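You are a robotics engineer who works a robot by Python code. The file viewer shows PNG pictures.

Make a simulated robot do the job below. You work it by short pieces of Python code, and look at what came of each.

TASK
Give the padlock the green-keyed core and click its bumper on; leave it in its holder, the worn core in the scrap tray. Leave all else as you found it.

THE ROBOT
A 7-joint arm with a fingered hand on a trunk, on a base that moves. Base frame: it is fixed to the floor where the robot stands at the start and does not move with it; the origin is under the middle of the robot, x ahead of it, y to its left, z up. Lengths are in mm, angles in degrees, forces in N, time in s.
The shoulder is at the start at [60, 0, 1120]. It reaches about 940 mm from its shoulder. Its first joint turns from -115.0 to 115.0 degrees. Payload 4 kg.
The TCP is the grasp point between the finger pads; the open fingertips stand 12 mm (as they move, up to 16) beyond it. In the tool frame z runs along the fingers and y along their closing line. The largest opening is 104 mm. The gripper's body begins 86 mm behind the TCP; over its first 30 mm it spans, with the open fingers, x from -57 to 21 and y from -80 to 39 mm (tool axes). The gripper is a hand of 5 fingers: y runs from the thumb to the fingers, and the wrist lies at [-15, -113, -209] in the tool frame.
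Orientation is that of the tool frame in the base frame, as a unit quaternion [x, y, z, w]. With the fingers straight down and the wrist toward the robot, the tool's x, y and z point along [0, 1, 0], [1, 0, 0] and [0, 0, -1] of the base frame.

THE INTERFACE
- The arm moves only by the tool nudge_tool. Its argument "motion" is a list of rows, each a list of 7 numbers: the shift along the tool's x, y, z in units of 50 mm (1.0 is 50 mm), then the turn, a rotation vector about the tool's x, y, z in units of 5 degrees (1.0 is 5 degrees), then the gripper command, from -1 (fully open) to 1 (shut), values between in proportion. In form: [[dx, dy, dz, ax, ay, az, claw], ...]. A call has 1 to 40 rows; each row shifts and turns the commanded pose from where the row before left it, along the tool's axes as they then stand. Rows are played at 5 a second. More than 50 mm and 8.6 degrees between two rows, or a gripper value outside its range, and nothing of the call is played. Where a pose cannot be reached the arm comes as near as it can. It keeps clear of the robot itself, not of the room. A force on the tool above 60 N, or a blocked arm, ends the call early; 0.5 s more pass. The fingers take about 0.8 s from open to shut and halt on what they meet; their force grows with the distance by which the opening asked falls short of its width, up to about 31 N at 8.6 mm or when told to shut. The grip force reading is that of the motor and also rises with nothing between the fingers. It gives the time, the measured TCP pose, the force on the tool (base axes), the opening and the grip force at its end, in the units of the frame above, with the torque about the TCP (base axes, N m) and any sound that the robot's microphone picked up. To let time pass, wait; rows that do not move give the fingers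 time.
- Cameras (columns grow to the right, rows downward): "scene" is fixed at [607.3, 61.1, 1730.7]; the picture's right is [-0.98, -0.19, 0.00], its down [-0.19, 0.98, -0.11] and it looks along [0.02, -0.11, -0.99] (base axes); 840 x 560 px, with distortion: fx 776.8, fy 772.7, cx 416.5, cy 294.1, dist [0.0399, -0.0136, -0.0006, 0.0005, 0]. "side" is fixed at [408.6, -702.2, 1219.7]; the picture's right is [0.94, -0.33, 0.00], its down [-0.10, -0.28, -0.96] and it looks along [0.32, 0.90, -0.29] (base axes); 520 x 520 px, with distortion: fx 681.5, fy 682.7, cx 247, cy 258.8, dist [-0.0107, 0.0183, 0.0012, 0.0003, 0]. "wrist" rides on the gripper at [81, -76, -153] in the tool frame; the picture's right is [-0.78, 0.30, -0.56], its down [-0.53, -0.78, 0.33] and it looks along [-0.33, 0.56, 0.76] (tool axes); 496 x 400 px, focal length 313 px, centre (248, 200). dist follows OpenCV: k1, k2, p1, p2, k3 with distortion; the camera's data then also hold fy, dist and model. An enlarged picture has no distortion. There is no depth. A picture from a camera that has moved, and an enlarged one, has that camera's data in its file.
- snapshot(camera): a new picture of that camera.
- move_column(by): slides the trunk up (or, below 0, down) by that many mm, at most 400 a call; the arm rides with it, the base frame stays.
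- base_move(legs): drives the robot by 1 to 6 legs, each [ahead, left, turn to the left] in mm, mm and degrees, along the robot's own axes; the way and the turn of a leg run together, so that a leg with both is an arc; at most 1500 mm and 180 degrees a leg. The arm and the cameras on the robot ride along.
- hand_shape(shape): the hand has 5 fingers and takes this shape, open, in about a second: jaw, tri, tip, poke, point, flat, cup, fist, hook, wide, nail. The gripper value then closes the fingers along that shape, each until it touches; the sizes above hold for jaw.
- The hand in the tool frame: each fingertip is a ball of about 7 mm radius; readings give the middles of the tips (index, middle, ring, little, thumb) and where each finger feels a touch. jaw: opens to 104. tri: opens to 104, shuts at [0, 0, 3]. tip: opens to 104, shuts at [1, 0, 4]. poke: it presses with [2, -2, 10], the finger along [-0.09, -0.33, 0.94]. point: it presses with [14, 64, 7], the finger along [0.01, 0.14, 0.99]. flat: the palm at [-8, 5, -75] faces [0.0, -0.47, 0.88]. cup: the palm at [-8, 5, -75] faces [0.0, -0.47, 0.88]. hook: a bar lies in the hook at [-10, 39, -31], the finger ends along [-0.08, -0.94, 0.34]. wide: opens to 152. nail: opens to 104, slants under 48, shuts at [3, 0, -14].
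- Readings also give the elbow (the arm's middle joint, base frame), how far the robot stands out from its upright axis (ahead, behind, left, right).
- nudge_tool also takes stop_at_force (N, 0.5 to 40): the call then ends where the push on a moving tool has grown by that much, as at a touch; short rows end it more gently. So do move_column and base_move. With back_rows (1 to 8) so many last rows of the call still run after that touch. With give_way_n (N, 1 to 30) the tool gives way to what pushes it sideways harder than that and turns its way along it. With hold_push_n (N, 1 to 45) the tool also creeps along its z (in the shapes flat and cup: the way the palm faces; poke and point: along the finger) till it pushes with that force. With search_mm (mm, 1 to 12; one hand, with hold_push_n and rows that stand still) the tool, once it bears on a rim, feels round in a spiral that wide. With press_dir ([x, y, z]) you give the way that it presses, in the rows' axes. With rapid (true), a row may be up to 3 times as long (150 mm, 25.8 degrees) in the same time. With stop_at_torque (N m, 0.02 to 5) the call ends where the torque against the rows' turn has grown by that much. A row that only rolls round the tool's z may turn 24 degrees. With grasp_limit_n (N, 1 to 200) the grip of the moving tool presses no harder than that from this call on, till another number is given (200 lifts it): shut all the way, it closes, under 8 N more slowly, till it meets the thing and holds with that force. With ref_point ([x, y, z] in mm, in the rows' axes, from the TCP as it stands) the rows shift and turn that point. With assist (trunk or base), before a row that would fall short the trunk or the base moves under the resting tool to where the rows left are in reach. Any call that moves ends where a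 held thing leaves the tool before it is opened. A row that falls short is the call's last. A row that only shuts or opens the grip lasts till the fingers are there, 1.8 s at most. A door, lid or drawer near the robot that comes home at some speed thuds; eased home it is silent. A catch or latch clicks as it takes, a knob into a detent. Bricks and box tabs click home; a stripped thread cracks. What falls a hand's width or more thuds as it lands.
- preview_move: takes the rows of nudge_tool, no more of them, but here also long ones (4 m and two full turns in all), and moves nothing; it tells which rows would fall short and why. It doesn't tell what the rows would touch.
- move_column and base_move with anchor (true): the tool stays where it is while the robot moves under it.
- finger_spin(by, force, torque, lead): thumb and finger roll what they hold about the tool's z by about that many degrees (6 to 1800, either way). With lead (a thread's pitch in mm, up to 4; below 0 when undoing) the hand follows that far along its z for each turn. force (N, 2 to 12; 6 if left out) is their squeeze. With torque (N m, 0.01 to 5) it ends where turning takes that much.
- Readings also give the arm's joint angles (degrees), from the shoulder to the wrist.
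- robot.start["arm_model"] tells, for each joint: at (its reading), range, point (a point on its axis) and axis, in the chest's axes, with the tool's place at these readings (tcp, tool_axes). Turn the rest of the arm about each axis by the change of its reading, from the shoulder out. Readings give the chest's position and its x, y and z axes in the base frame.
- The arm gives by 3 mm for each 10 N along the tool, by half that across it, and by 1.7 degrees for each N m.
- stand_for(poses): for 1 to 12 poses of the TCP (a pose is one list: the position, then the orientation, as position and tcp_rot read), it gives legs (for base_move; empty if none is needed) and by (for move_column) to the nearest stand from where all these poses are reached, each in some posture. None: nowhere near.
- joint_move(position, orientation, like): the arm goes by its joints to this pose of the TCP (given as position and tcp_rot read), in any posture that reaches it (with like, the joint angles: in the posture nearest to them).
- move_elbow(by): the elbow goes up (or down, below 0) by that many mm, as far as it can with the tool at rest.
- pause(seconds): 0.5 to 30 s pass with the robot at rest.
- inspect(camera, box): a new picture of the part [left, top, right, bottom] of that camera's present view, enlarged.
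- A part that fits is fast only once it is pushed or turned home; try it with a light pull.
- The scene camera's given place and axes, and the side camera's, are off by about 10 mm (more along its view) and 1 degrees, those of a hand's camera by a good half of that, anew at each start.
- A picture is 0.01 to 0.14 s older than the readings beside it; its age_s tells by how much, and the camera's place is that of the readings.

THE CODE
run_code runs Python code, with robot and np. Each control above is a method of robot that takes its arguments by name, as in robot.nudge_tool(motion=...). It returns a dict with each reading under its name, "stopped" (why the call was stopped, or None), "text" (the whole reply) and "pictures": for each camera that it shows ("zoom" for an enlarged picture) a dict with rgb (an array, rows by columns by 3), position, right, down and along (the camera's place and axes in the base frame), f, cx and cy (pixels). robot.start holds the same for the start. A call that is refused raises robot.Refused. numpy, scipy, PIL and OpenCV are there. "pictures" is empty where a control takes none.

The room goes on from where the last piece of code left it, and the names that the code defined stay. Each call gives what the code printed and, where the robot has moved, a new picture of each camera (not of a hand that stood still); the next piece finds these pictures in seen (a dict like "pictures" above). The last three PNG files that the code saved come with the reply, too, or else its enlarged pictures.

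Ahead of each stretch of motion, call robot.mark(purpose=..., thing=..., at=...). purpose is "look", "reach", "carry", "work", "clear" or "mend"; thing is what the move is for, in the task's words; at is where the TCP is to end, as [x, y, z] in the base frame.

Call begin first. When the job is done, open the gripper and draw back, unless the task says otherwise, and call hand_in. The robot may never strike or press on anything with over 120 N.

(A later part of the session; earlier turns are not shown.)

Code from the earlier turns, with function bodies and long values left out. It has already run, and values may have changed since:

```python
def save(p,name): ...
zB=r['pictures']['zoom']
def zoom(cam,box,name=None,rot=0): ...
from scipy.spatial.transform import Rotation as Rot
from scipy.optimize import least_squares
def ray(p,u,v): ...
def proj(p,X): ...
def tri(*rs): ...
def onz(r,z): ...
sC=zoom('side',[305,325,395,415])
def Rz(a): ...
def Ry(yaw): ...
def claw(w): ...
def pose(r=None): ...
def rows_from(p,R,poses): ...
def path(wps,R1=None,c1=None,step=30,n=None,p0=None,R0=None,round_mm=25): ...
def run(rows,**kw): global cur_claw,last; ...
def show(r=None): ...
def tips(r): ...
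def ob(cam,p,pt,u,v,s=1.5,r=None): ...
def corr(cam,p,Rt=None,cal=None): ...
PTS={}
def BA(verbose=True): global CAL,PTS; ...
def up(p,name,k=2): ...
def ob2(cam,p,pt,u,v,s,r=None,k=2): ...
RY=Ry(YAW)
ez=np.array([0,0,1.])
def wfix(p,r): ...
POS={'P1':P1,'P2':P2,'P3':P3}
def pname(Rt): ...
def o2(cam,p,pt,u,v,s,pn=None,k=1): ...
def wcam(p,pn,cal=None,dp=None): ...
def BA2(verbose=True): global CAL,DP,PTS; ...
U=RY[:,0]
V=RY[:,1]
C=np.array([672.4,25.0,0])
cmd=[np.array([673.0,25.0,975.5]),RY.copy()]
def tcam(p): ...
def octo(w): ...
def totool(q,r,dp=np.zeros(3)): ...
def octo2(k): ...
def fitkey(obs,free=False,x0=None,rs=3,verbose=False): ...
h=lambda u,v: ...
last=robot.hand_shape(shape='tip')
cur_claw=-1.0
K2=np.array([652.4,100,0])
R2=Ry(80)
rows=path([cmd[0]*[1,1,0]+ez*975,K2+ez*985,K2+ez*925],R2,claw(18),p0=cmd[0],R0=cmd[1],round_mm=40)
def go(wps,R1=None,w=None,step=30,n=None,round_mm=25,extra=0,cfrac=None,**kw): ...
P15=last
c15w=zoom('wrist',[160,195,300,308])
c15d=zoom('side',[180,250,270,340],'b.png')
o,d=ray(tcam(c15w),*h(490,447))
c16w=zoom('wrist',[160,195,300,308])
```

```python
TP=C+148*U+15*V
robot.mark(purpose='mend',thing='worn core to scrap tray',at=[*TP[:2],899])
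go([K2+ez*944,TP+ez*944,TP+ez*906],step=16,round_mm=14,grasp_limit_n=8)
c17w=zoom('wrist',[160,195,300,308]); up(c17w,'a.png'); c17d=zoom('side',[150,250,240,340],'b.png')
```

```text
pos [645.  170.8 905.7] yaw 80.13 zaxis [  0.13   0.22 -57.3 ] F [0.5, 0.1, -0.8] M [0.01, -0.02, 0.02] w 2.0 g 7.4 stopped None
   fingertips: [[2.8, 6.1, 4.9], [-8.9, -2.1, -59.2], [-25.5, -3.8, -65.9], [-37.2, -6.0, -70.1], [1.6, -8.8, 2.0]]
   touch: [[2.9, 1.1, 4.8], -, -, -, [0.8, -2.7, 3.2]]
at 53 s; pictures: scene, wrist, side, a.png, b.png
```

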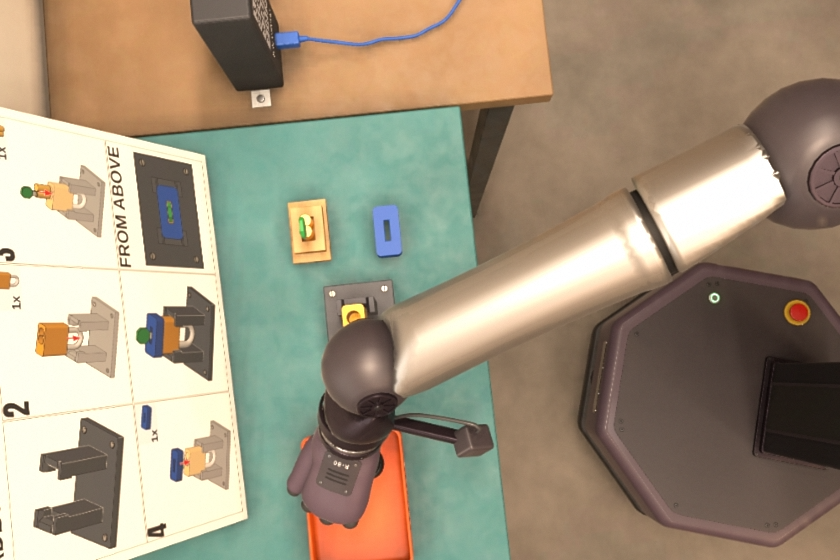

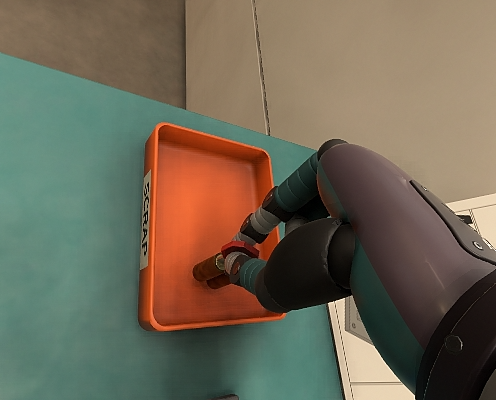

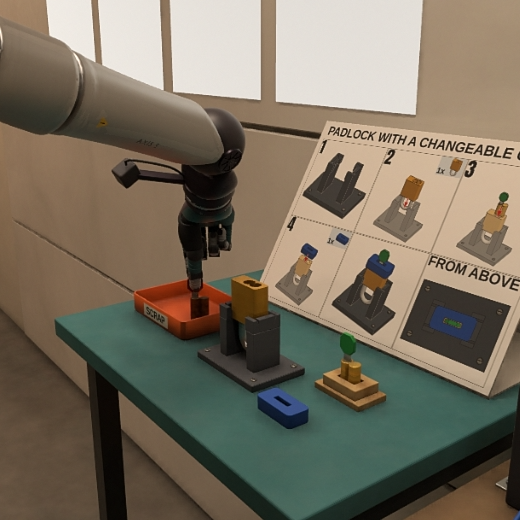

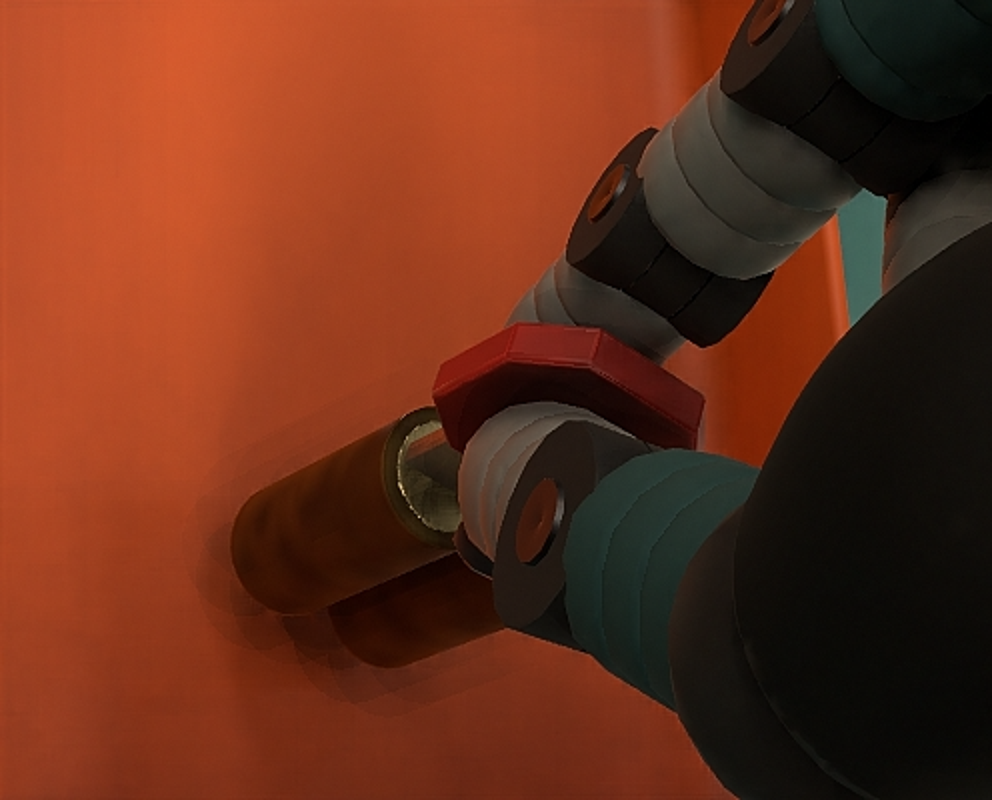

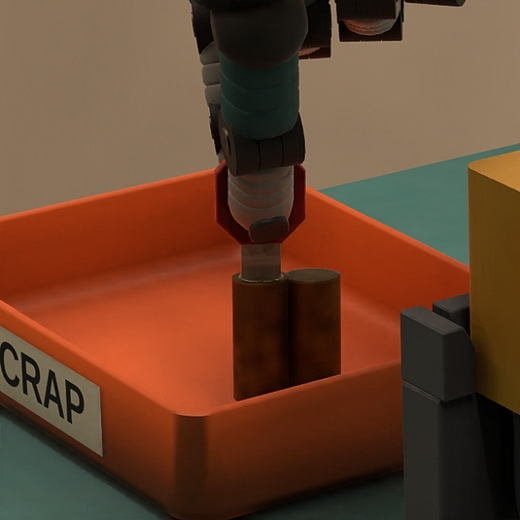

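```python
go([TP+ez*894],n=6,stop_at_force=2)
print(cmd[0])
robot.mark(purpose='clear',thing='worn core',at=[*TP[:2],985])
run([[0,0,0,0,0,0,claw(24)],[0,0,0,0,0,0,claw(24)]]); show()
GC=(PTS['globe']+PTS['gtop'])/2; GC[2]=0; print(GC,(GC-C)@U,(GC-C)@V)
MID=C-60*U+30*V
go([TP+ez*1000,MID+ez*1000],RY,w=60,step=30,round_mm=60,cfrac=(0.3,1))
zoom('scene',[290,415,430,560],'a.png')
P18=last; POS['P18']=P18
c18w=zoom('wrist',[120,180,330,349]); up(c18w,'b.png')
```

```text
pos [645.5 175.  900.1] yaw 80.02 zaxis [  0.13   0.22 -57.3 ] F [-0.7, -0.3, 0.0] M [-0.01, 0.0, 0.0] w 1.9 g 8.0 stopped stopped in row 6: the force on the tool changed by as much as was asked; the commanded pose now lies on the row's line, as far along as the tool got
   fingertips: [[2.8, 6.1, 4.9], [-8.9, -2.1, -59.2], [-25.5, -3.8, -65.9], [-37.2, -6.0, -70.1], [1.8, -8.7, 1.9]]
   touch: [[2.6, 1.4, 4.4], -, -, -, [2.2, -2.9, 3.3]]
[645.26 171.26 900.1 ]
pos [645.9 172.8 899.1] yaw 80.02 zaxis [  0.13   0.22 -57.3 ] F [-0.2, 0.0, 0.6] M [0.01, 0.04, -0.01] w 25.3 g 0.1 stopped None
[755.67 -82.56   0.  ] -126.6043100640777 49.7307728500411
pos [717.9 -23.9 999.5] yaw 16.26 zaxis [  0.02   0.41 -57.3 ] F [0.2, -0.7, 0.0] M [-0.01, -0.02, -0.01] w 59.7 g 0.0 stopped None
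   fingertips: [[-0.3, 37.5, 3.4], [-8.0, -4.5, -48.1], [-25.6, -7.4, -56.5], [-36.2, -8.3, -61.9], [0.4, -38.5, 2.5]]
at 60 s; pictures: scene, wrist, side, a.png, b.png
```

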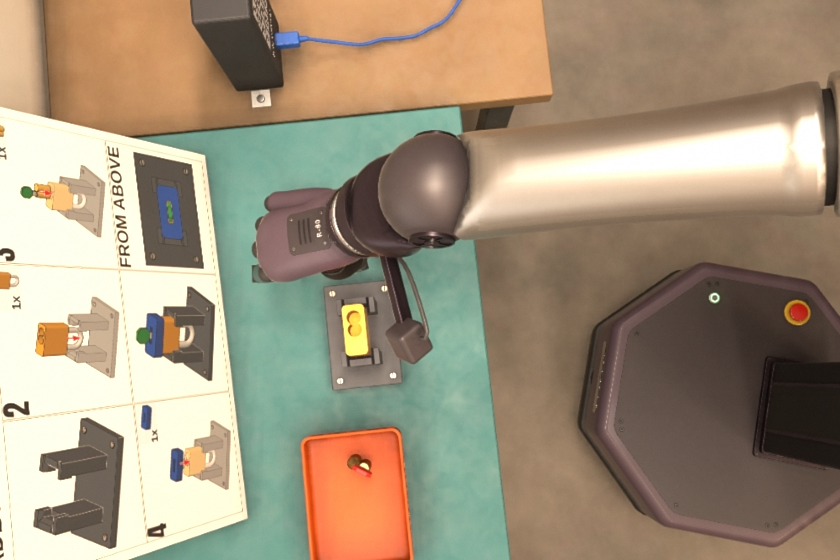

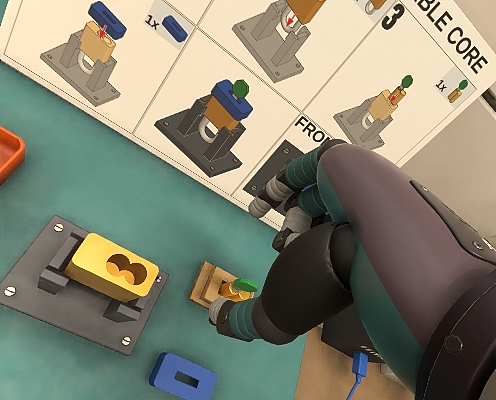

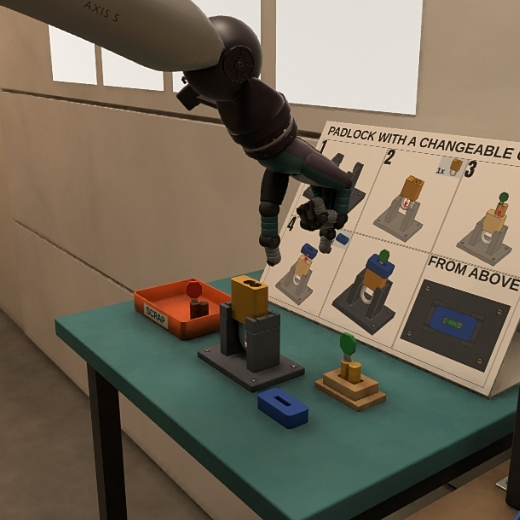

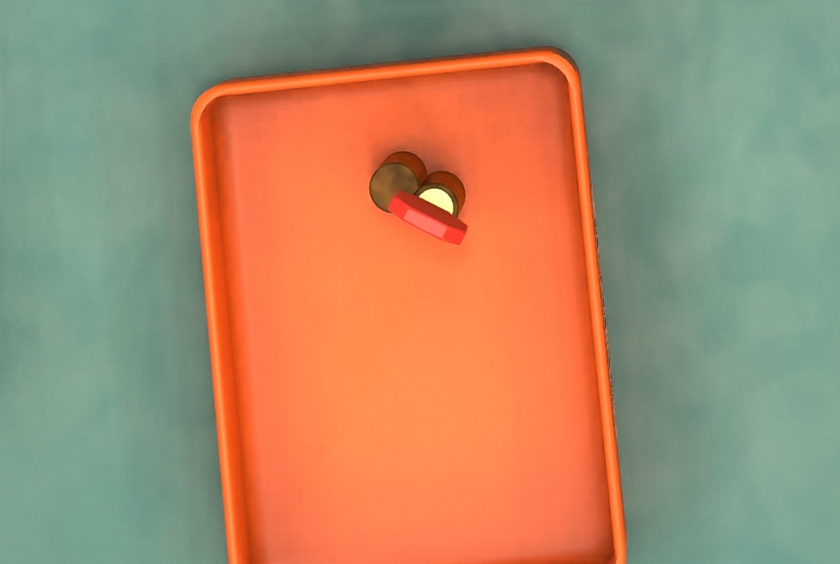

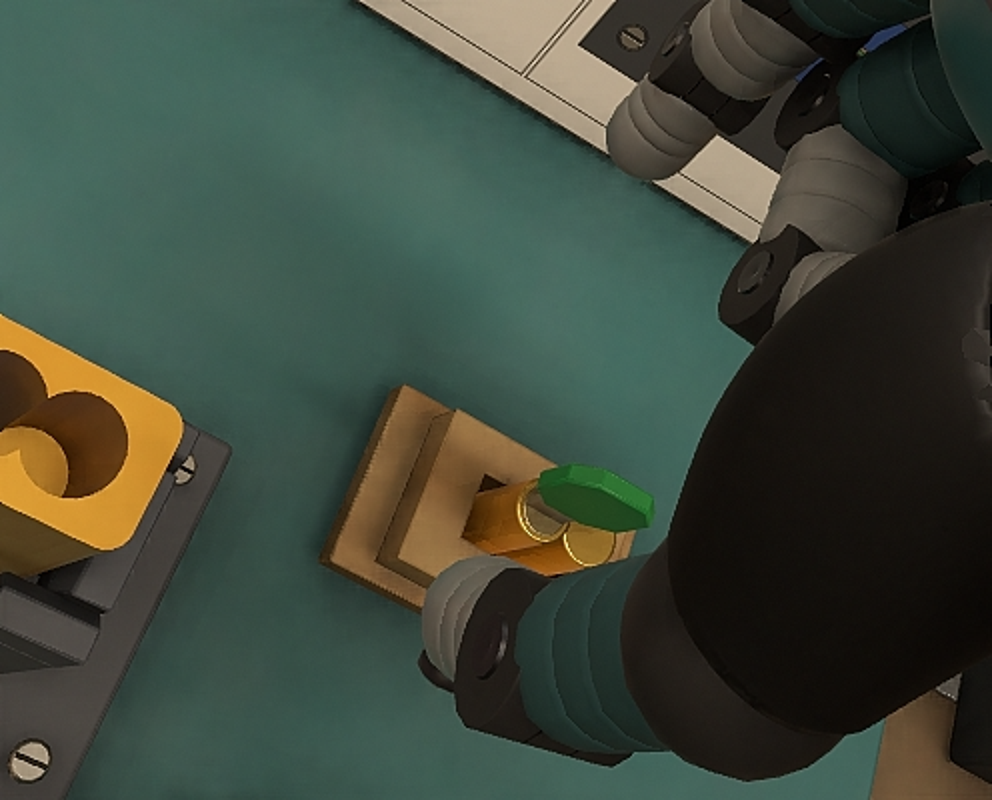

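```python
h_s=zoom('scene',[320,285,400,370],'a.png'); h_d=zoom('side',[222,262,282,322],'b.png'); h_w=zoom('wrist',[60,222,170,311]); up(h_w,'c.png')
```

```text
at 60 s; pictures: a.png, b.png, c.png
```

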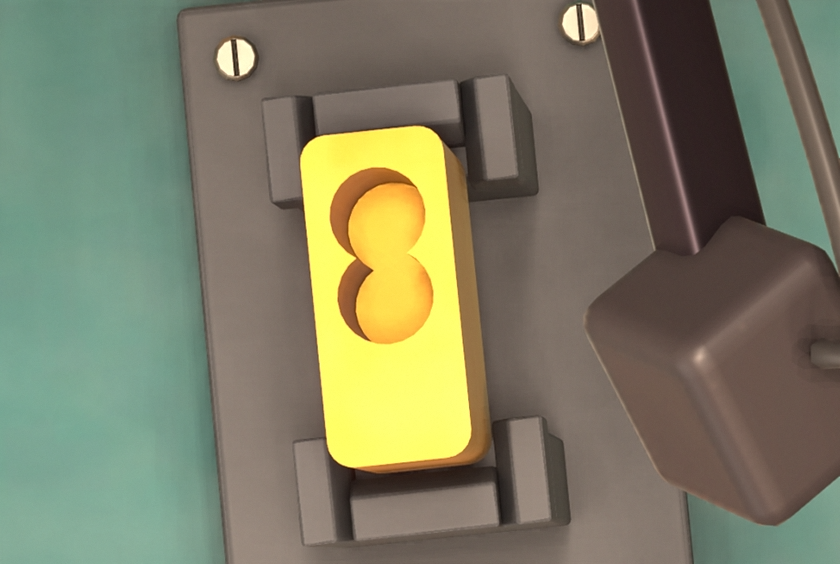

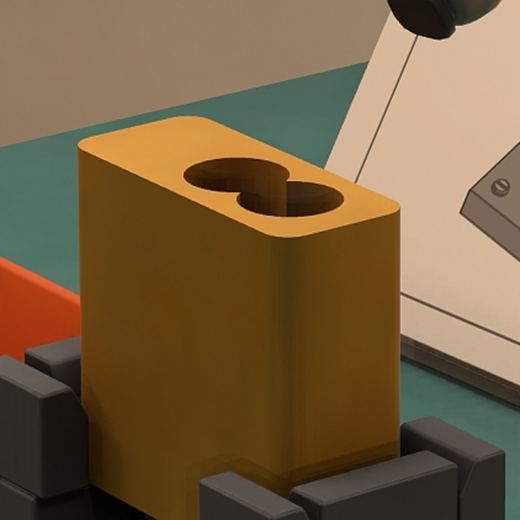

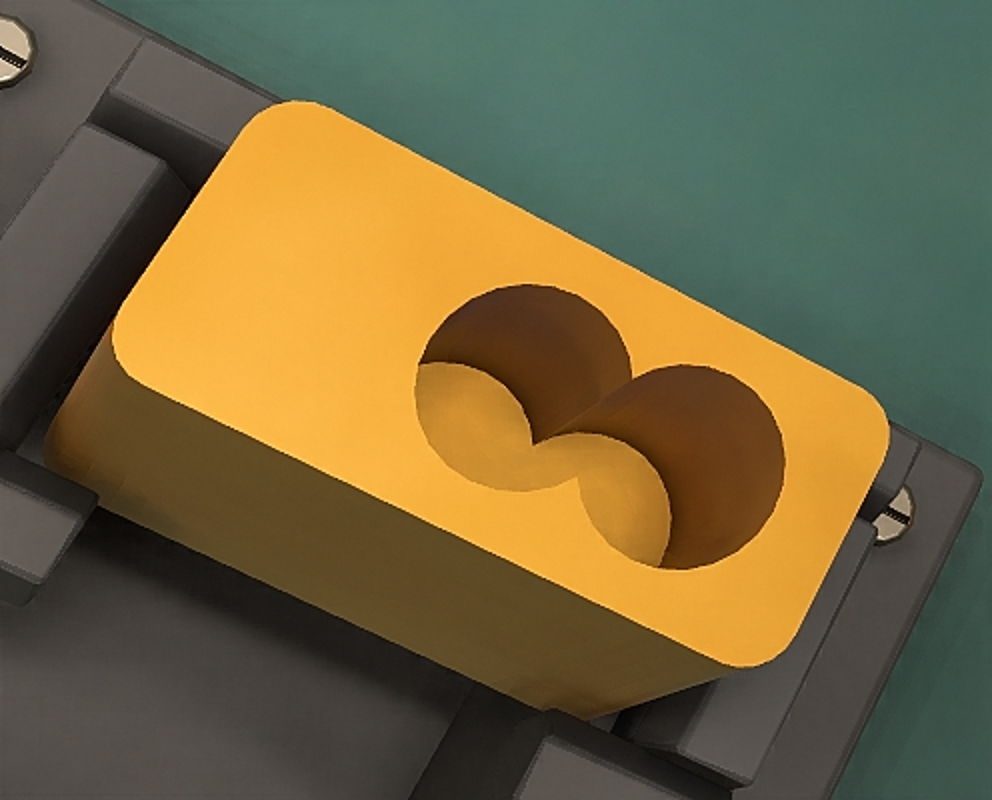

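```python
o2('scene',h_s,'h1',385.5,296.5,1); o2('scene',h_s,'h2',377.5,214.5,1)
o2('side',h_d,'h1',237,175,1); o2('side',h_d,'h2',290.5,199,1)
o2('wrist',h_w,'h1',524,388,1,'P18',2); o2('wrist',h_w,'h2',682,467,1,'P18',2)
o2('wrist',c18w,'sNR',30,760,.7,'P18',2); o2('wrist',c18w,'globe',589,545,1,'P18',2); o2('wrist',c18w,'bFL',456,410,1,'P18',2); o2('wrist',c18w,'bNL',398,556,1,'P18',2)
o2('wrist',c15w,'sFL',481,786,1,'P15',2)
o2('scene',zB,'gk',393,288,3); o2('side',sC,'gk',244,206,3); o2('wrist',c18w,'gk',546,512,2,'P18',2)
BA2()
for a,b in [('h1','h2'),('gk','globe')]:
    d=PTS[a]-PTS[b]; print(a,(PTS[a]+PTS[b])/2,np.linalg.norm(d),np.degrees(np.arctan2(d[1],d[0]))-90)
```

```text
scene [-5.59 -7.43  1.64  0.56 -0.11 -0.45]
side [10.07  3.2  -0.8  -0.13  0.48  0.02]
wrist [  1.36  -5.17 -10.76   0.59   0.15  -0.04]
P1 [-0.1  -0.07  0.13  0.04 -0.06 -0.03]
P15 [-0.05  0.08 -0.01  0.    0.    0.  ]
P18 [ 0.01  0.42  0.15 -0.01  0.09  0.  ]
P2 [-0.17 -0.01 -0.04  0.02  0.06 -0.03]
P3 [ 0.67 -1.72 -0.14 -0.04 -0.08  0.01]
P9 [-0.28  0.57 -0.09 -0.02  0.01  0.05]
bFL [765.4  -52.65 860.9 ] +- [0.84 0.56 1.03]
bFR [ 780.15 -103.01  860.57] +- [0.86 0.74 1.04]
bNL [731.4  -62.95 860.5 ] +- [0.69 0.53 0.86]
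bNR [ 745.61 -112.76  860.55] +- [0.8  0.72 1.  ]
gk [754.01 -77.14 880.13] +- [0.74 0.65 0.95]
globe [756.72 -89.66 880.47] +- [0.77 0.61 0.9 ]
gtop [753.91 -76.65 912.27] +- [0.73 0.59 0.83]
h1 [673.28  24.03 950.05] +- [0.46 0.44 0.59]
h2 [676.8   12.   950.13] +- [0.46 0.44 0.57]
redtop [672.98  23.93 982.13] +- [0.59 0.58 0.75]
sFL [687.73  80.33 850.87] +- [0.68 0.51 1.33]
sFR [715.51 -15.47 852.02] +- [0.62 0.48 0.76]
sNL [630.1   63.53 851.87] +- [0.49 0.49 0.77]
sNR [658.03 -32.2  851.92] +- [0.5  0.44 0.75]
slotFL [672.9   37.15 953.94] +- [0.54 0.48 0.75]
slotNL [666.38  35.12 954.01] +- [0.5  0.47 0.66]
slotNR [672.79  11.09 954.54] +- [0.49 0.47 0.64]
res 14 scene globe None [ 4.6 -0.8]
res 65 wrist globe P18 [ 0.34 -1.92]
holder centre [672.84  24.05 851.67] slot centre [672.84  24.12 954.24]
99.72045713312895 16.26378462264468
h1 [675.04  18.01 950.09] 12.536843402835112 16.261735069288292
gk [755.37 -83.4  880.3 ] 12.810530142948425 12.20753055855856
at 60 s; pictures: none, as the robot has not moved
```

```python
GC=np.array([755.5,-83.3,0])
robot.mark(purpose='reach',thing='green-keyed core',at=[*GC[:2],877.5])
last=robot.hand_shape(shape='tri'); cur_claw=-1.0
go([GC+ez*945,GC+ez*877.5],RY,w=32,step=25,round_mm=30,cfrac=(0,0.6))
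P19=last; POS['P19']=P19
c19w=zoom('wrist',[170,180,310,293]); up(c19w,'a.png'); c19d=zoom('side',[305,320,395,410],'b.png')
```

```text
pos [755.7 -83.1 876.3] yaw 16.42 zaxis [ -0.02   0.16 -57.3 ] F [0.1, -0.4, -0.2] M [0.0, 0.02, 0.02] w 32.9 g 0.0 stopped None
   fingertips: [[9.1, 22.5, 4.7], [-8.7, 22.2, 4.5], [-25.6, -7.4, -56.5], [-36.8, -8.0, -61.3], [0.2, -24.5, 2.7]]
at 63 s; pictures: scene, wrist, side, a.png, b.png
```

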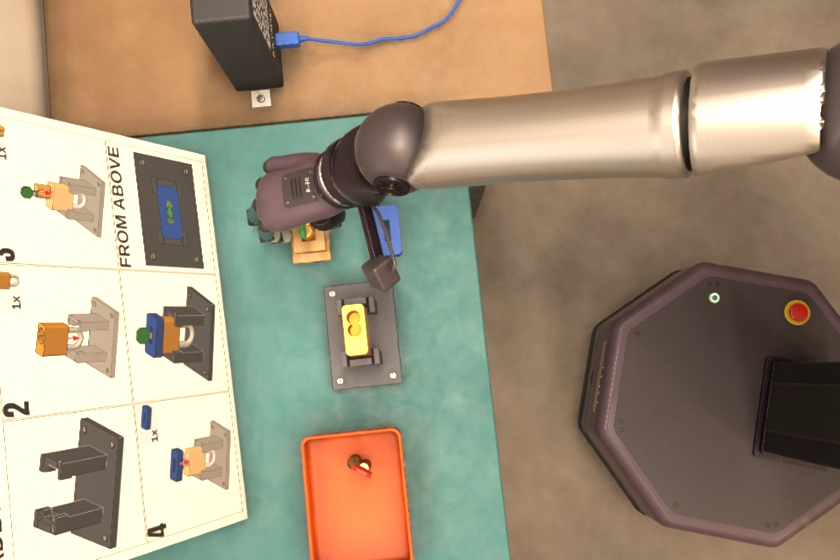

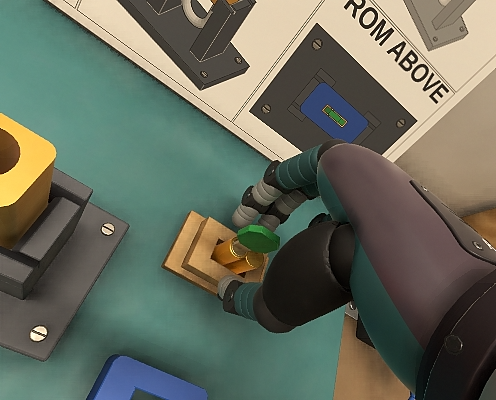

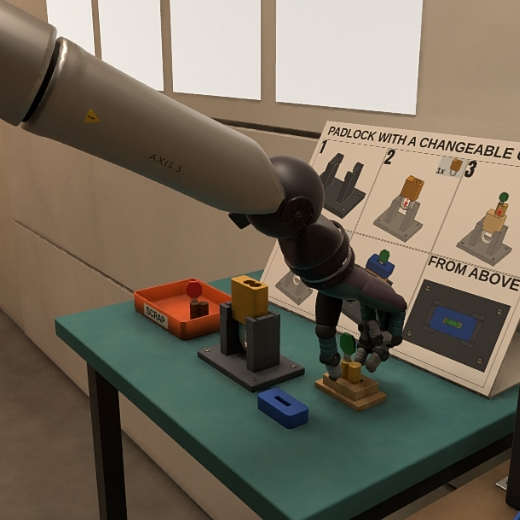

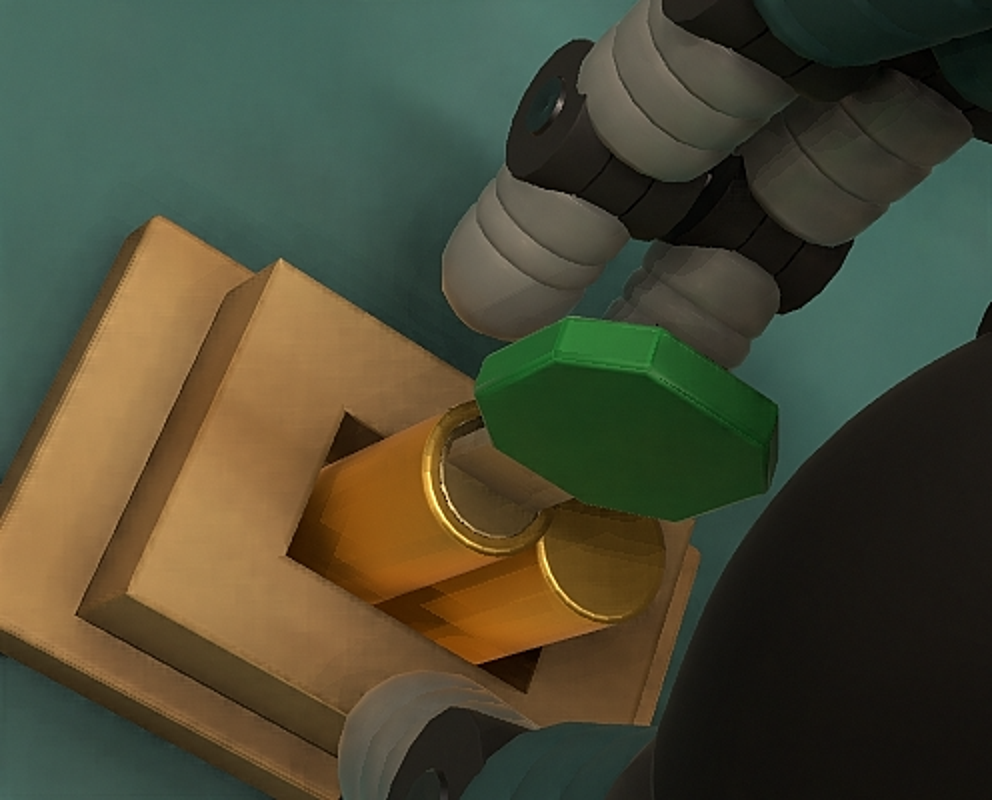

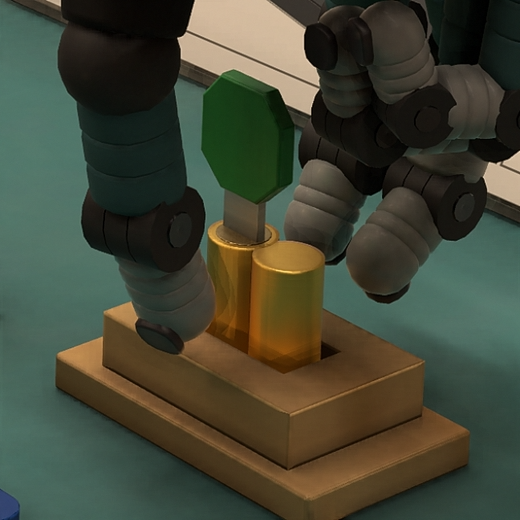

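```python
qw=tcam(c19w); qd=totool(corr('side',c19d),P19)
A=tri(ray(qw,*h(489,477)),ray(qd,243,235)); B=tri(ray(qw,*h(602,558)),ray(qd,288,257)); print(A,B)
def onzt(r,z): o,d=r; return o+d*(z-o[2])/d[2]
a=onzt(ray(qw,*h(489,477)),-3); b=onzt(ray(qw,*h(602,558)),-3); print(a,b,(a+b)/2)
dw={'nTL':(651,370),'nTR':(762,452),'fTL':(661,327),'fTR':(777,408),'nLU':(555,358),'fLU':(567,318),'nLL':(476,393),'nBL':(492,443),'nRL':(672,520),'nRU':(770,489)}
fitkey([(qw,2,dw,2)],x0=[6,0,-23])
```

```text
(array([ 6.48, -0.43, -3.46]), [0.3, 0.3]) (array([-6.55, -1.38, -4.01]), [0.6, 0.6])
[ 6.47 -0.54 -3.  ] [-6.69 -1.51 -3.  ] [-0.11 -1.02 -3.  ]
key [  6.21  -0.35 -23.35  -0.39  -0.32   0.11] rms 1.47
at 63 s; pictures: none, as the robot has not moved
```

```python
run([[0,0,0,0,0,0,claw(19)],[0,0,0,0,0,0,1],[0,0,0,0,0,0,1],[0,0,0,0,0,0,1]],grasp_limit_n=10); print(last['text'])
P20=last; POS['P20']=P20
c20w=zoom('wrist',[170,180,310,293]); up(c20w,'a.png'); c20d=zoom('side',[305,320,395,410],'b.png')
```

```text
clock: 65.5
position: [755.6, -83.0, 875.9]
tcp_rot: [0.599, 0.801, 0.001, -0.001]
force: [0.6, 0.1, -0.1]
mean force: [0.19, 0.32, 0.02]
moment: [0.0, -0.01, 0.02]
width: 8.0
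grasp_force: 9.9
shape: tri
fingertips: [[9.0, 11.4, 4.6], [-9.1, 10.6, 3.8], [-24.8, -6.9, -61.7], [-36.2, -7.0, -67.3], [0.2, -10.7, 2.1]]
touch: [[6.1, 6.4, 3.7], [-7.8, 5.6, 3.9], -, -, [0.7, -6.3, 3.1]]
joint angles: [30.3, 68.4, 37.5, 60.5, -25.6, 26.5, -20.6]
elbow: [339.1, -164.4, 1250.3]
joints allow a turn about the tool's z of: [110.0, -50.0]
trunk travel left (down, up): [-699.0, 291.0]
robot x, y, heading: [-1.7, 0.7, 0.1]
stands out: [810.0, 276.0, 276.0, 276.0]
chest position: [2.4, 0.5, 1120.3]
chest axes: [[1.0, 0.0, -0.0023], [0.0, 1.0, 0.0001], [0.0023, -0.0001, 1.0]]
at 65 s; pictures: scene, wrist, side, a.png, b.png
```

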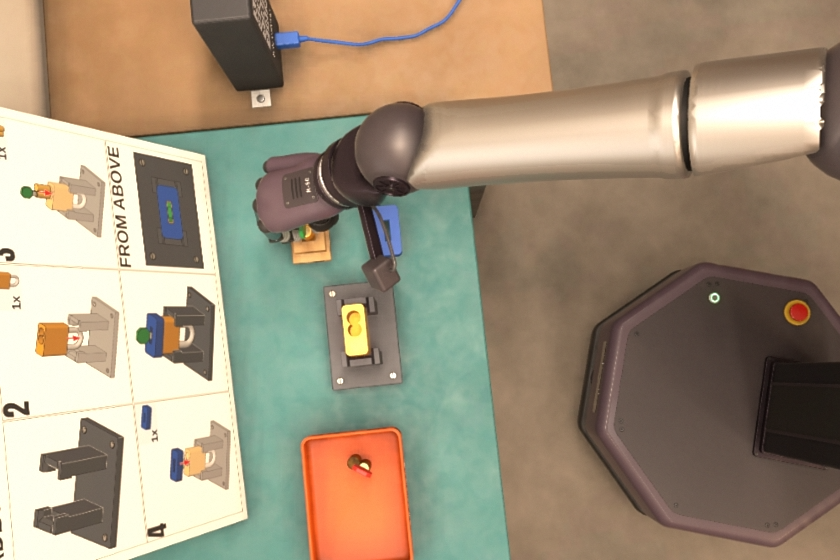

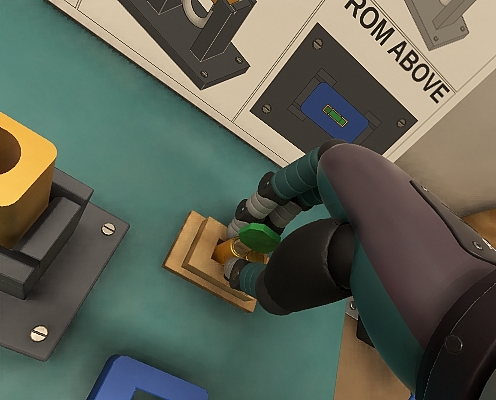

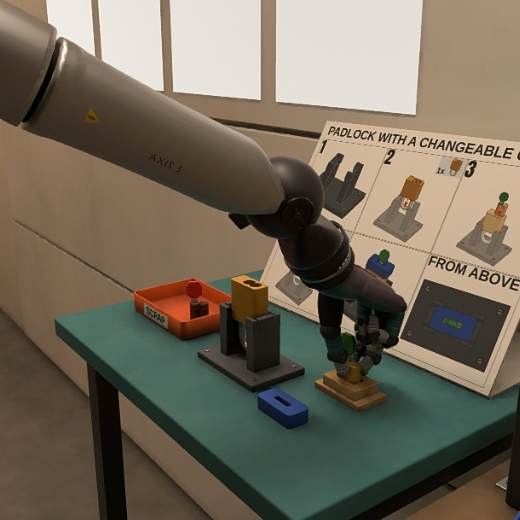

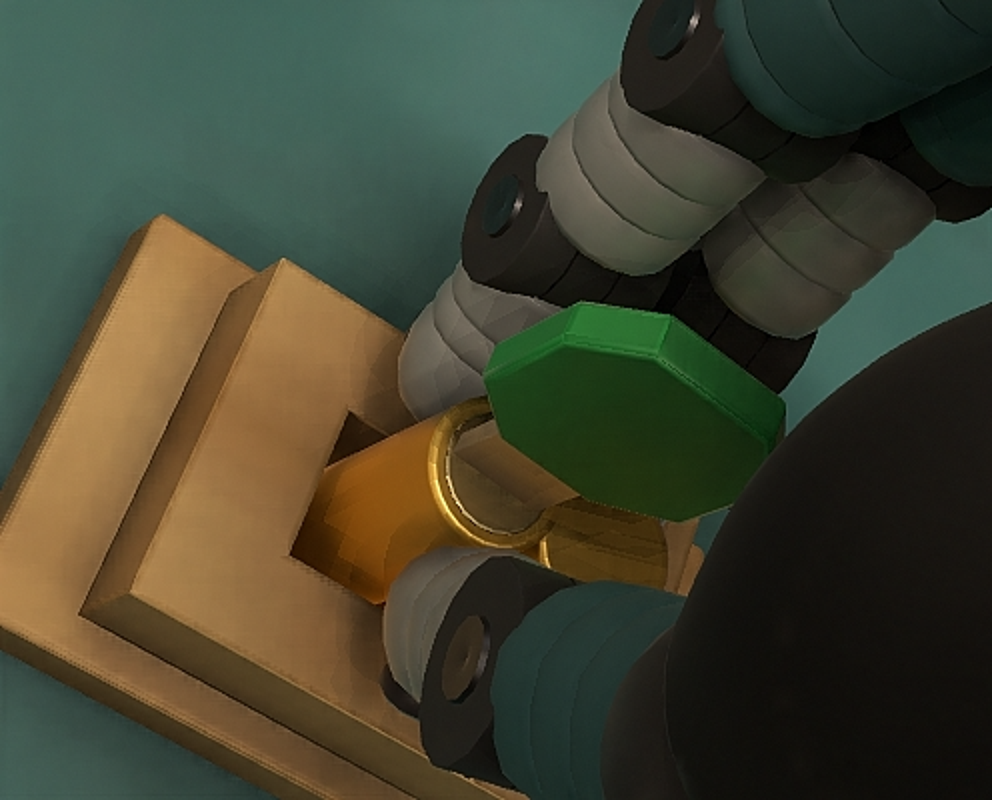

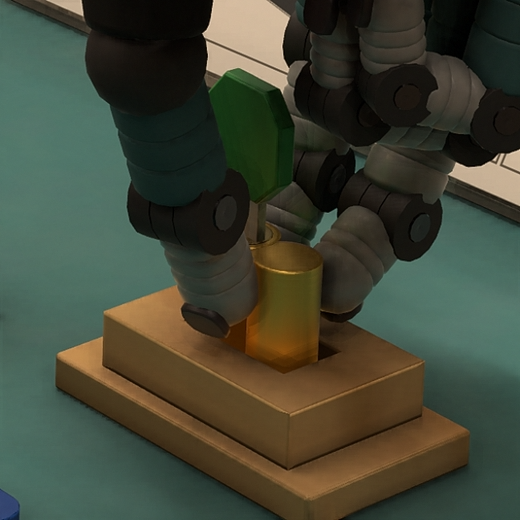

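```python
HC=(PTS['h1']+PTS['h2'])/2; HZ=HC[2]; HC=HC*[1,1,0]
robot.mark(purpose='carry',thing='green-keyed core',at=[*HC[:2],985])
go([GC+ez*903],n=5,stop_at_force=4)
P21=last; POS['P21']=P21
c21w=zoom('wrist',[170,180,310,293]); up(c21w,'a.png'); c21d=zoom('side',[305,300,395,390],'b.png')
```

```text
pos [756.6 -83.3 902.6] yaw 16.42 zaxis [ -0.11   0.23 -57.3 ] F [-1.0, -0.3, -1.3] M [-0.03, 0.0, -0.02] w 7.9 g 10.3 stopped None
   fingertips: [[9.0, 11.4, 4.6], [-9.1, 10.6, 3.8], [-25.1, -5.4, -65.7], [-36.9, -6.0, -72.0], [0.2, -10.7, 2.1]]
   touch: [[7.2, 7.4, 4.1], [-7.8, 6.9, 3.8], -, -, [0.1, -5.9, 3.2]]
at 67 s; pictures: scene, wrist, side, a.png, b.png
```

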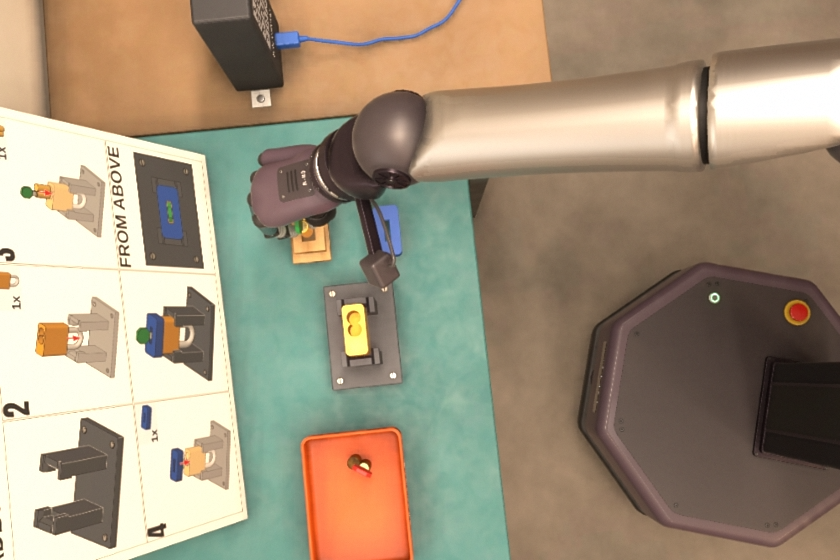

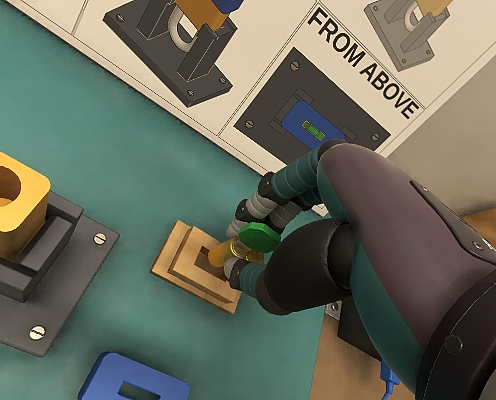

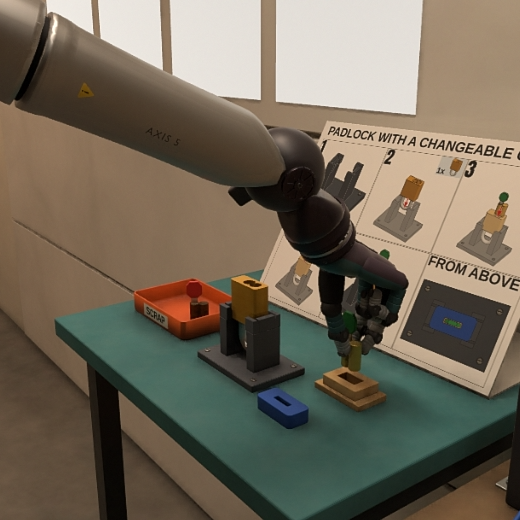

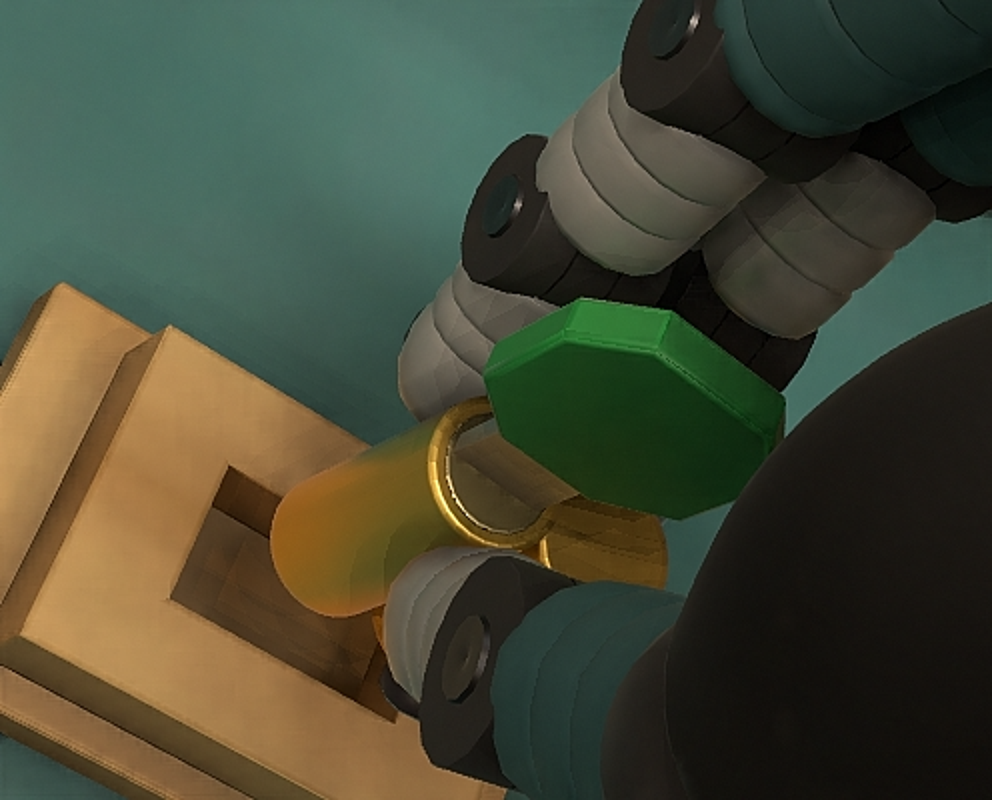

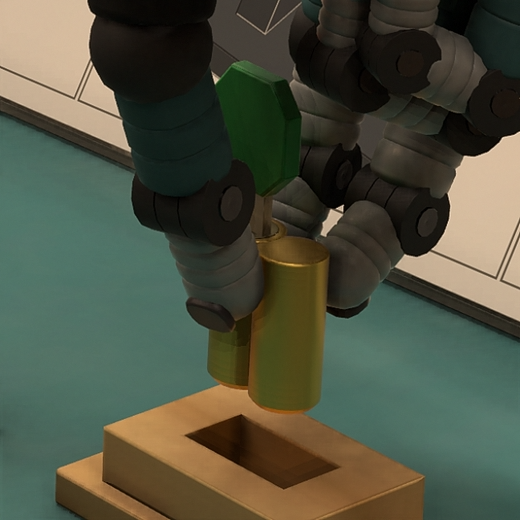

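```python
go([GC+ez*1005,HC+ez*1008,HC+ez*984],step=22,round_mm=45)
P22=last; POS['P22']=P22
c22w=zoom('wrist',[170,200,290,297]); up(c22w,'a.png'); c22d=zoom('side',[220,228,290,298]); up(c22d,'b.png')
```

```text
pos [675.3  19.6 983.2] yaw 16.42 zaxis [ -0.11   0.23 -57.3 ] F [0.4, -0.5, -1.3] M [0.01, -0.01, -0.01] w 8.0 g 9.5 stopped None
   fingertips: [[8.2, 11.3, 3.3], [-9.5, 10.2, 3.4], [-25.1, -5.4, -65.7], [-36.9, -6.0, -72.0], [-0.8, -12.1, 3.8]]
   touch: [[7.2, 6.4, 3.6], [-8.3, 5.5, 4.0], -, -, [0.5, -7.4, 2.7]]
at 70 s; pictures: scene, wrist, side, a.png, b.png
```

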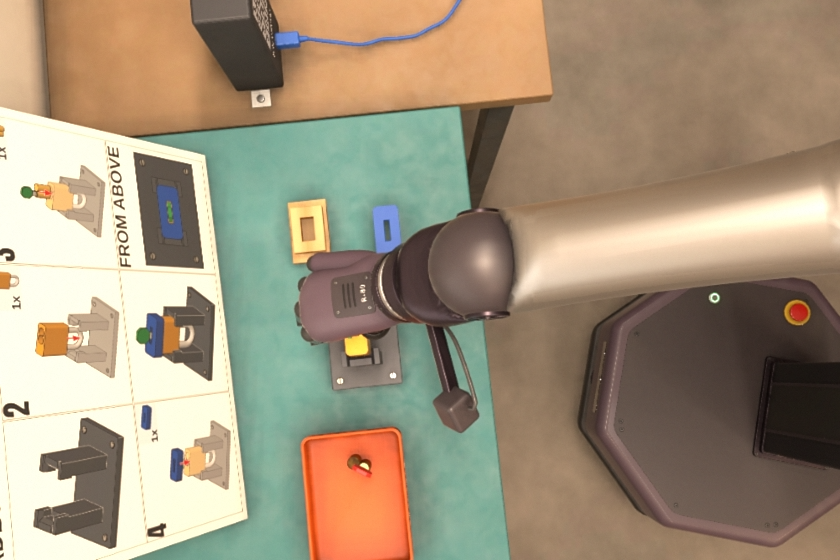

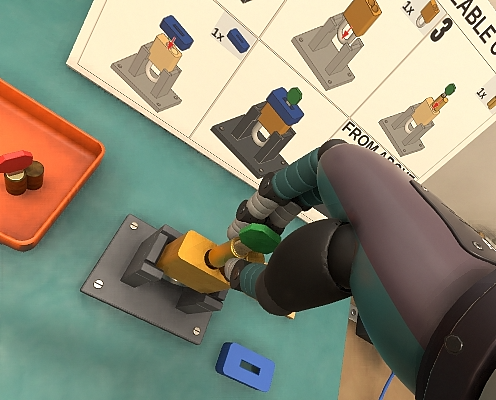

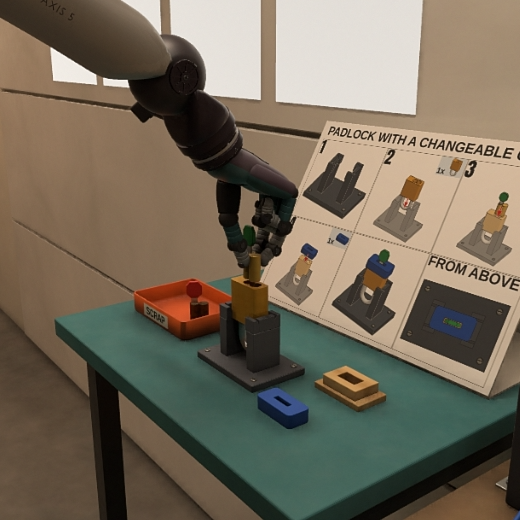

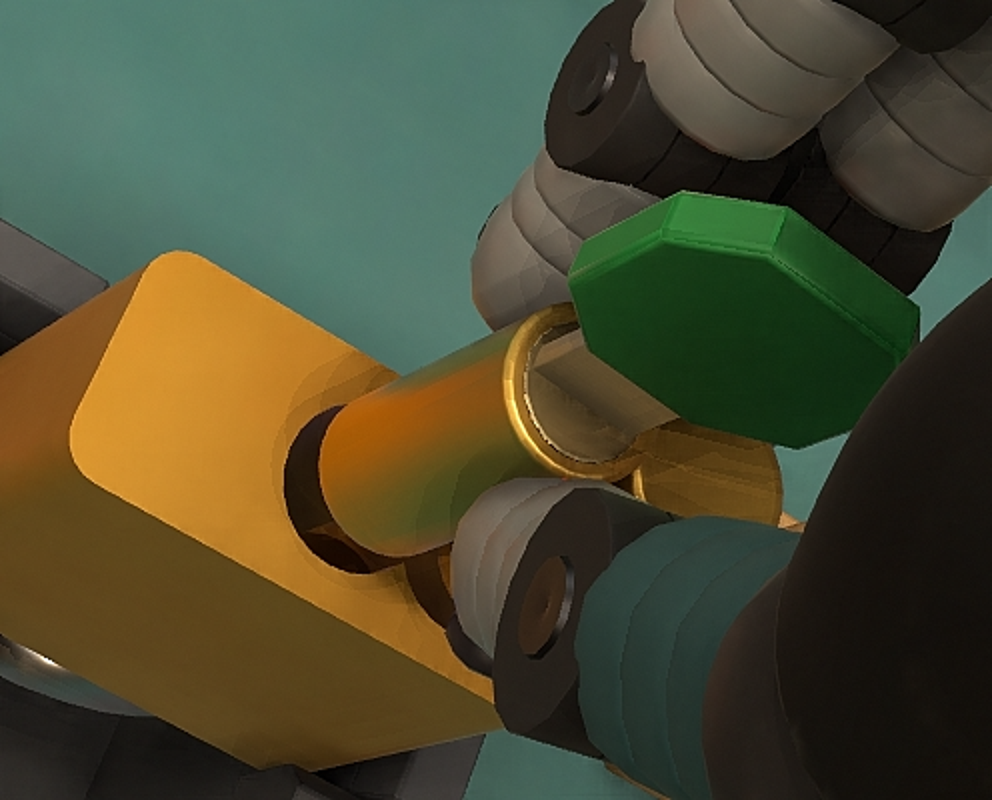

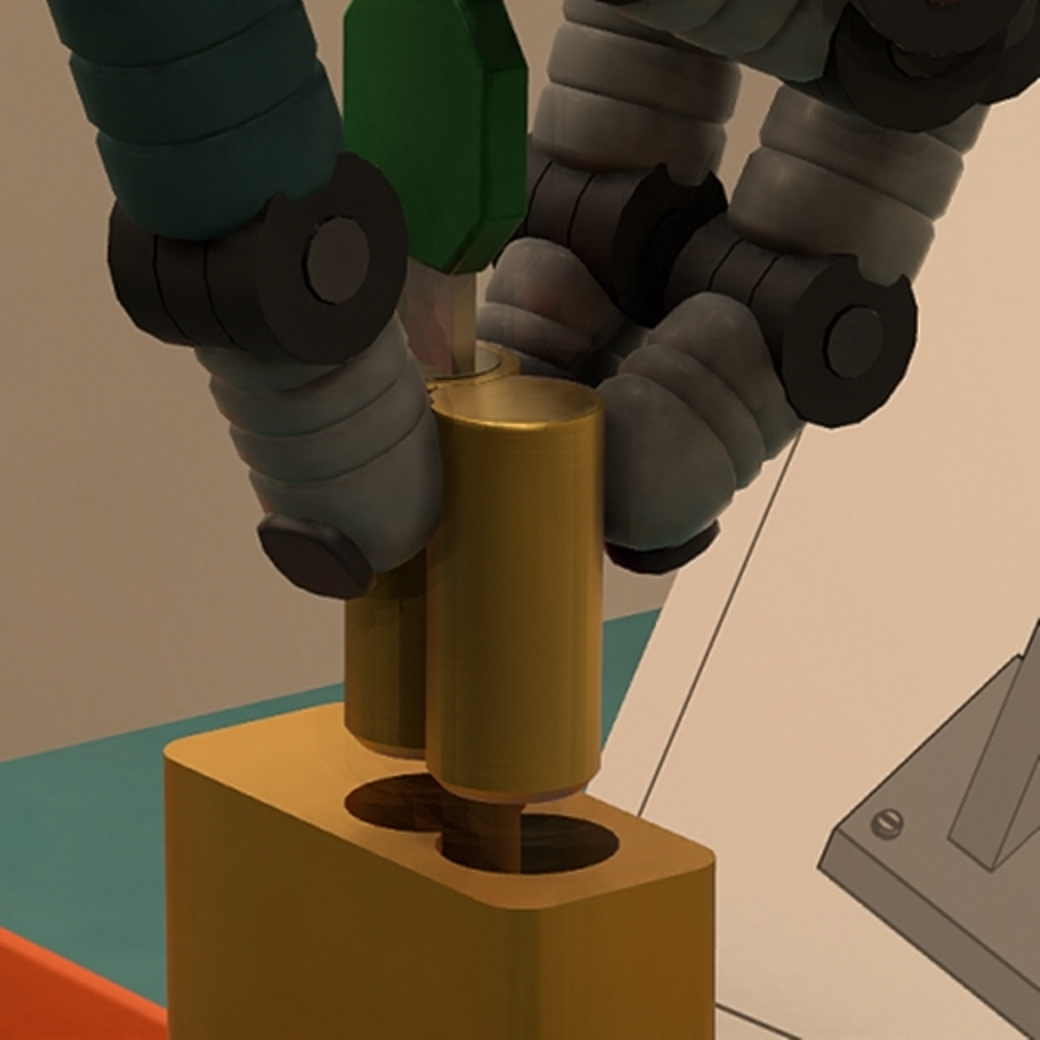

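```python
c22a=zoom('wrist',[75,205,235,350]); 
def circ_res(q,k,pts,cen,axis,rad):
    r=[]
    for uv in pts:
        o,d=ray(q,(uv[0]+.5)/k-.5,(uv[1]+.5)/k-.5); X=o+d*((cen-o)@axis)/(d@axis); r.append(np.linalg.norm(X-cen)-rad)
    return r
def cyl_res(q,k,pts,cen,axis,rad):
    r=[]
    for uv in pts:
        o,d=ray(q,(uv[0]+.5)/k-.5,(uv[1]+.5)/k-.5); n=np.cross(d,axis); n/=np.linalg.norm(n); r.append(abs((cen-o)@n)-rad)
    return r
def shift(q,d): q=dict(q); q['position']=q['position']+d; return q
qw0=wcam(c22w,P22); qd0=corr('side',c22d)
def f(x):
    # core: middle of its bottom (3), rotvec(3), wrist cam shift(3), side shift(3), L, rc, rh
    Rc=Rot.from_rotvec(x[3:6],degrees=True).as_matrix(); ax=Rc@ez; uu=Rc@U
    L,rc,rh=x[12:15]; b1=x[:3]+uu*6.27; b2=x[:3]-uu*6.27
    qw=shift(qw0,x[6:9]); qd=shift(qd0,x[9:12]); r=[]
    r+=circ_res(qw,2,[(346,406),(310,423),(288,460),(285,490),(296,530),(320,558),(360,573),(400,566)],PTS['h1'],ez,rh)
    r+=circ_res(qw,2,[(405,568),(415,595),(440,622)],PTS['h2'],ez,rh)
    r+=circ_res(qw,2,[(325,432),(319,470),(330,512),(360,545),(400,557)],b1+ax*1.0,ax,rc)
    r+=cyl_res(qw,2,[(400,377),(480,336),(440,547)],b1,ax,rc)
    r+=circ_res(qw,2,[(570,303),(530,317),(504,370),(510,420),(545,460),(595,479)],b1+ax*(L-.3),ax,rc)
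    r+=circ_res(qw,2,[(633,485),(775,455),(783,495),(778,525)],b2+ax*(L-.3),ax,rc)
    r+=cyl_res(qd,2,[(344,620),(344,715)],b1,ax,rc)+cyl_res(qd,2,[(428,560),(426,760),(605,420),(600,760)],b2,ax,rc)
    r+=list(np.array(circ_res(qd,2,[(518,377),(518,428),(605,405)],b2+ax*(L-.3),ax,rc))*.4)
    r+=list(np.array(circ_res(qd,2,[(513,804),(470,800),(560,798)],b2,ax,rc-1))*.4)
    for n,uv in [('h1',(435.5,802)),('h2',(527.5,844))]: r+=list((proj(qd,PTS[n])*2+.5-uv)/12.6)
    r+=circ_res(qd,2,[(344,803)],PTS['h1'],ez,rh)+circ_res(qd,2,[(436,845),(619,843)],PTS['h2'],ez,rh)
    return np.r_[np.array(r)/0.1,x[6:9]/1.0,x[9:12]/0.5,(L-32)/1]
s=least_squares(f,np.r_[HC+ez*954,np.zeros(9),32,6.9,7.25]); x=s.x
print(x,np.sqrt(np.mean(s.fun**2))); sd=np.sqrt(np.diag(np.linalg.inv(s.jac.T@s.jac))); print(sd)
d=x[:3]-HC-ez*HZ; print('offset U,V,z',d@U,d@V,d[2],'rot U,V,z',x[3:6]@U,x[3:6]@V,x[5])
```

```text
[674.33  18.21 955.51  -0.74   1.08  -4.49  -0.1   -0.19   0.18   0.08
  -0.06  -0.08  31.41   6.92   7.26] 0.9017537570192721
[0.06 0.08 0.09 0.14 0.14 0.37 0.22 0.11 0.41 0.16 0.44 0.18 0.07 0.03
 0.04]
offset U,V,z 0.38701440515022023 -0.6263085171141625 5.422655493938464 rot U,V,z 1.2458226049809717 -0.40595992247946056 -4.491513157629875
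at 70 s; pictures: 140_zoom.png
```

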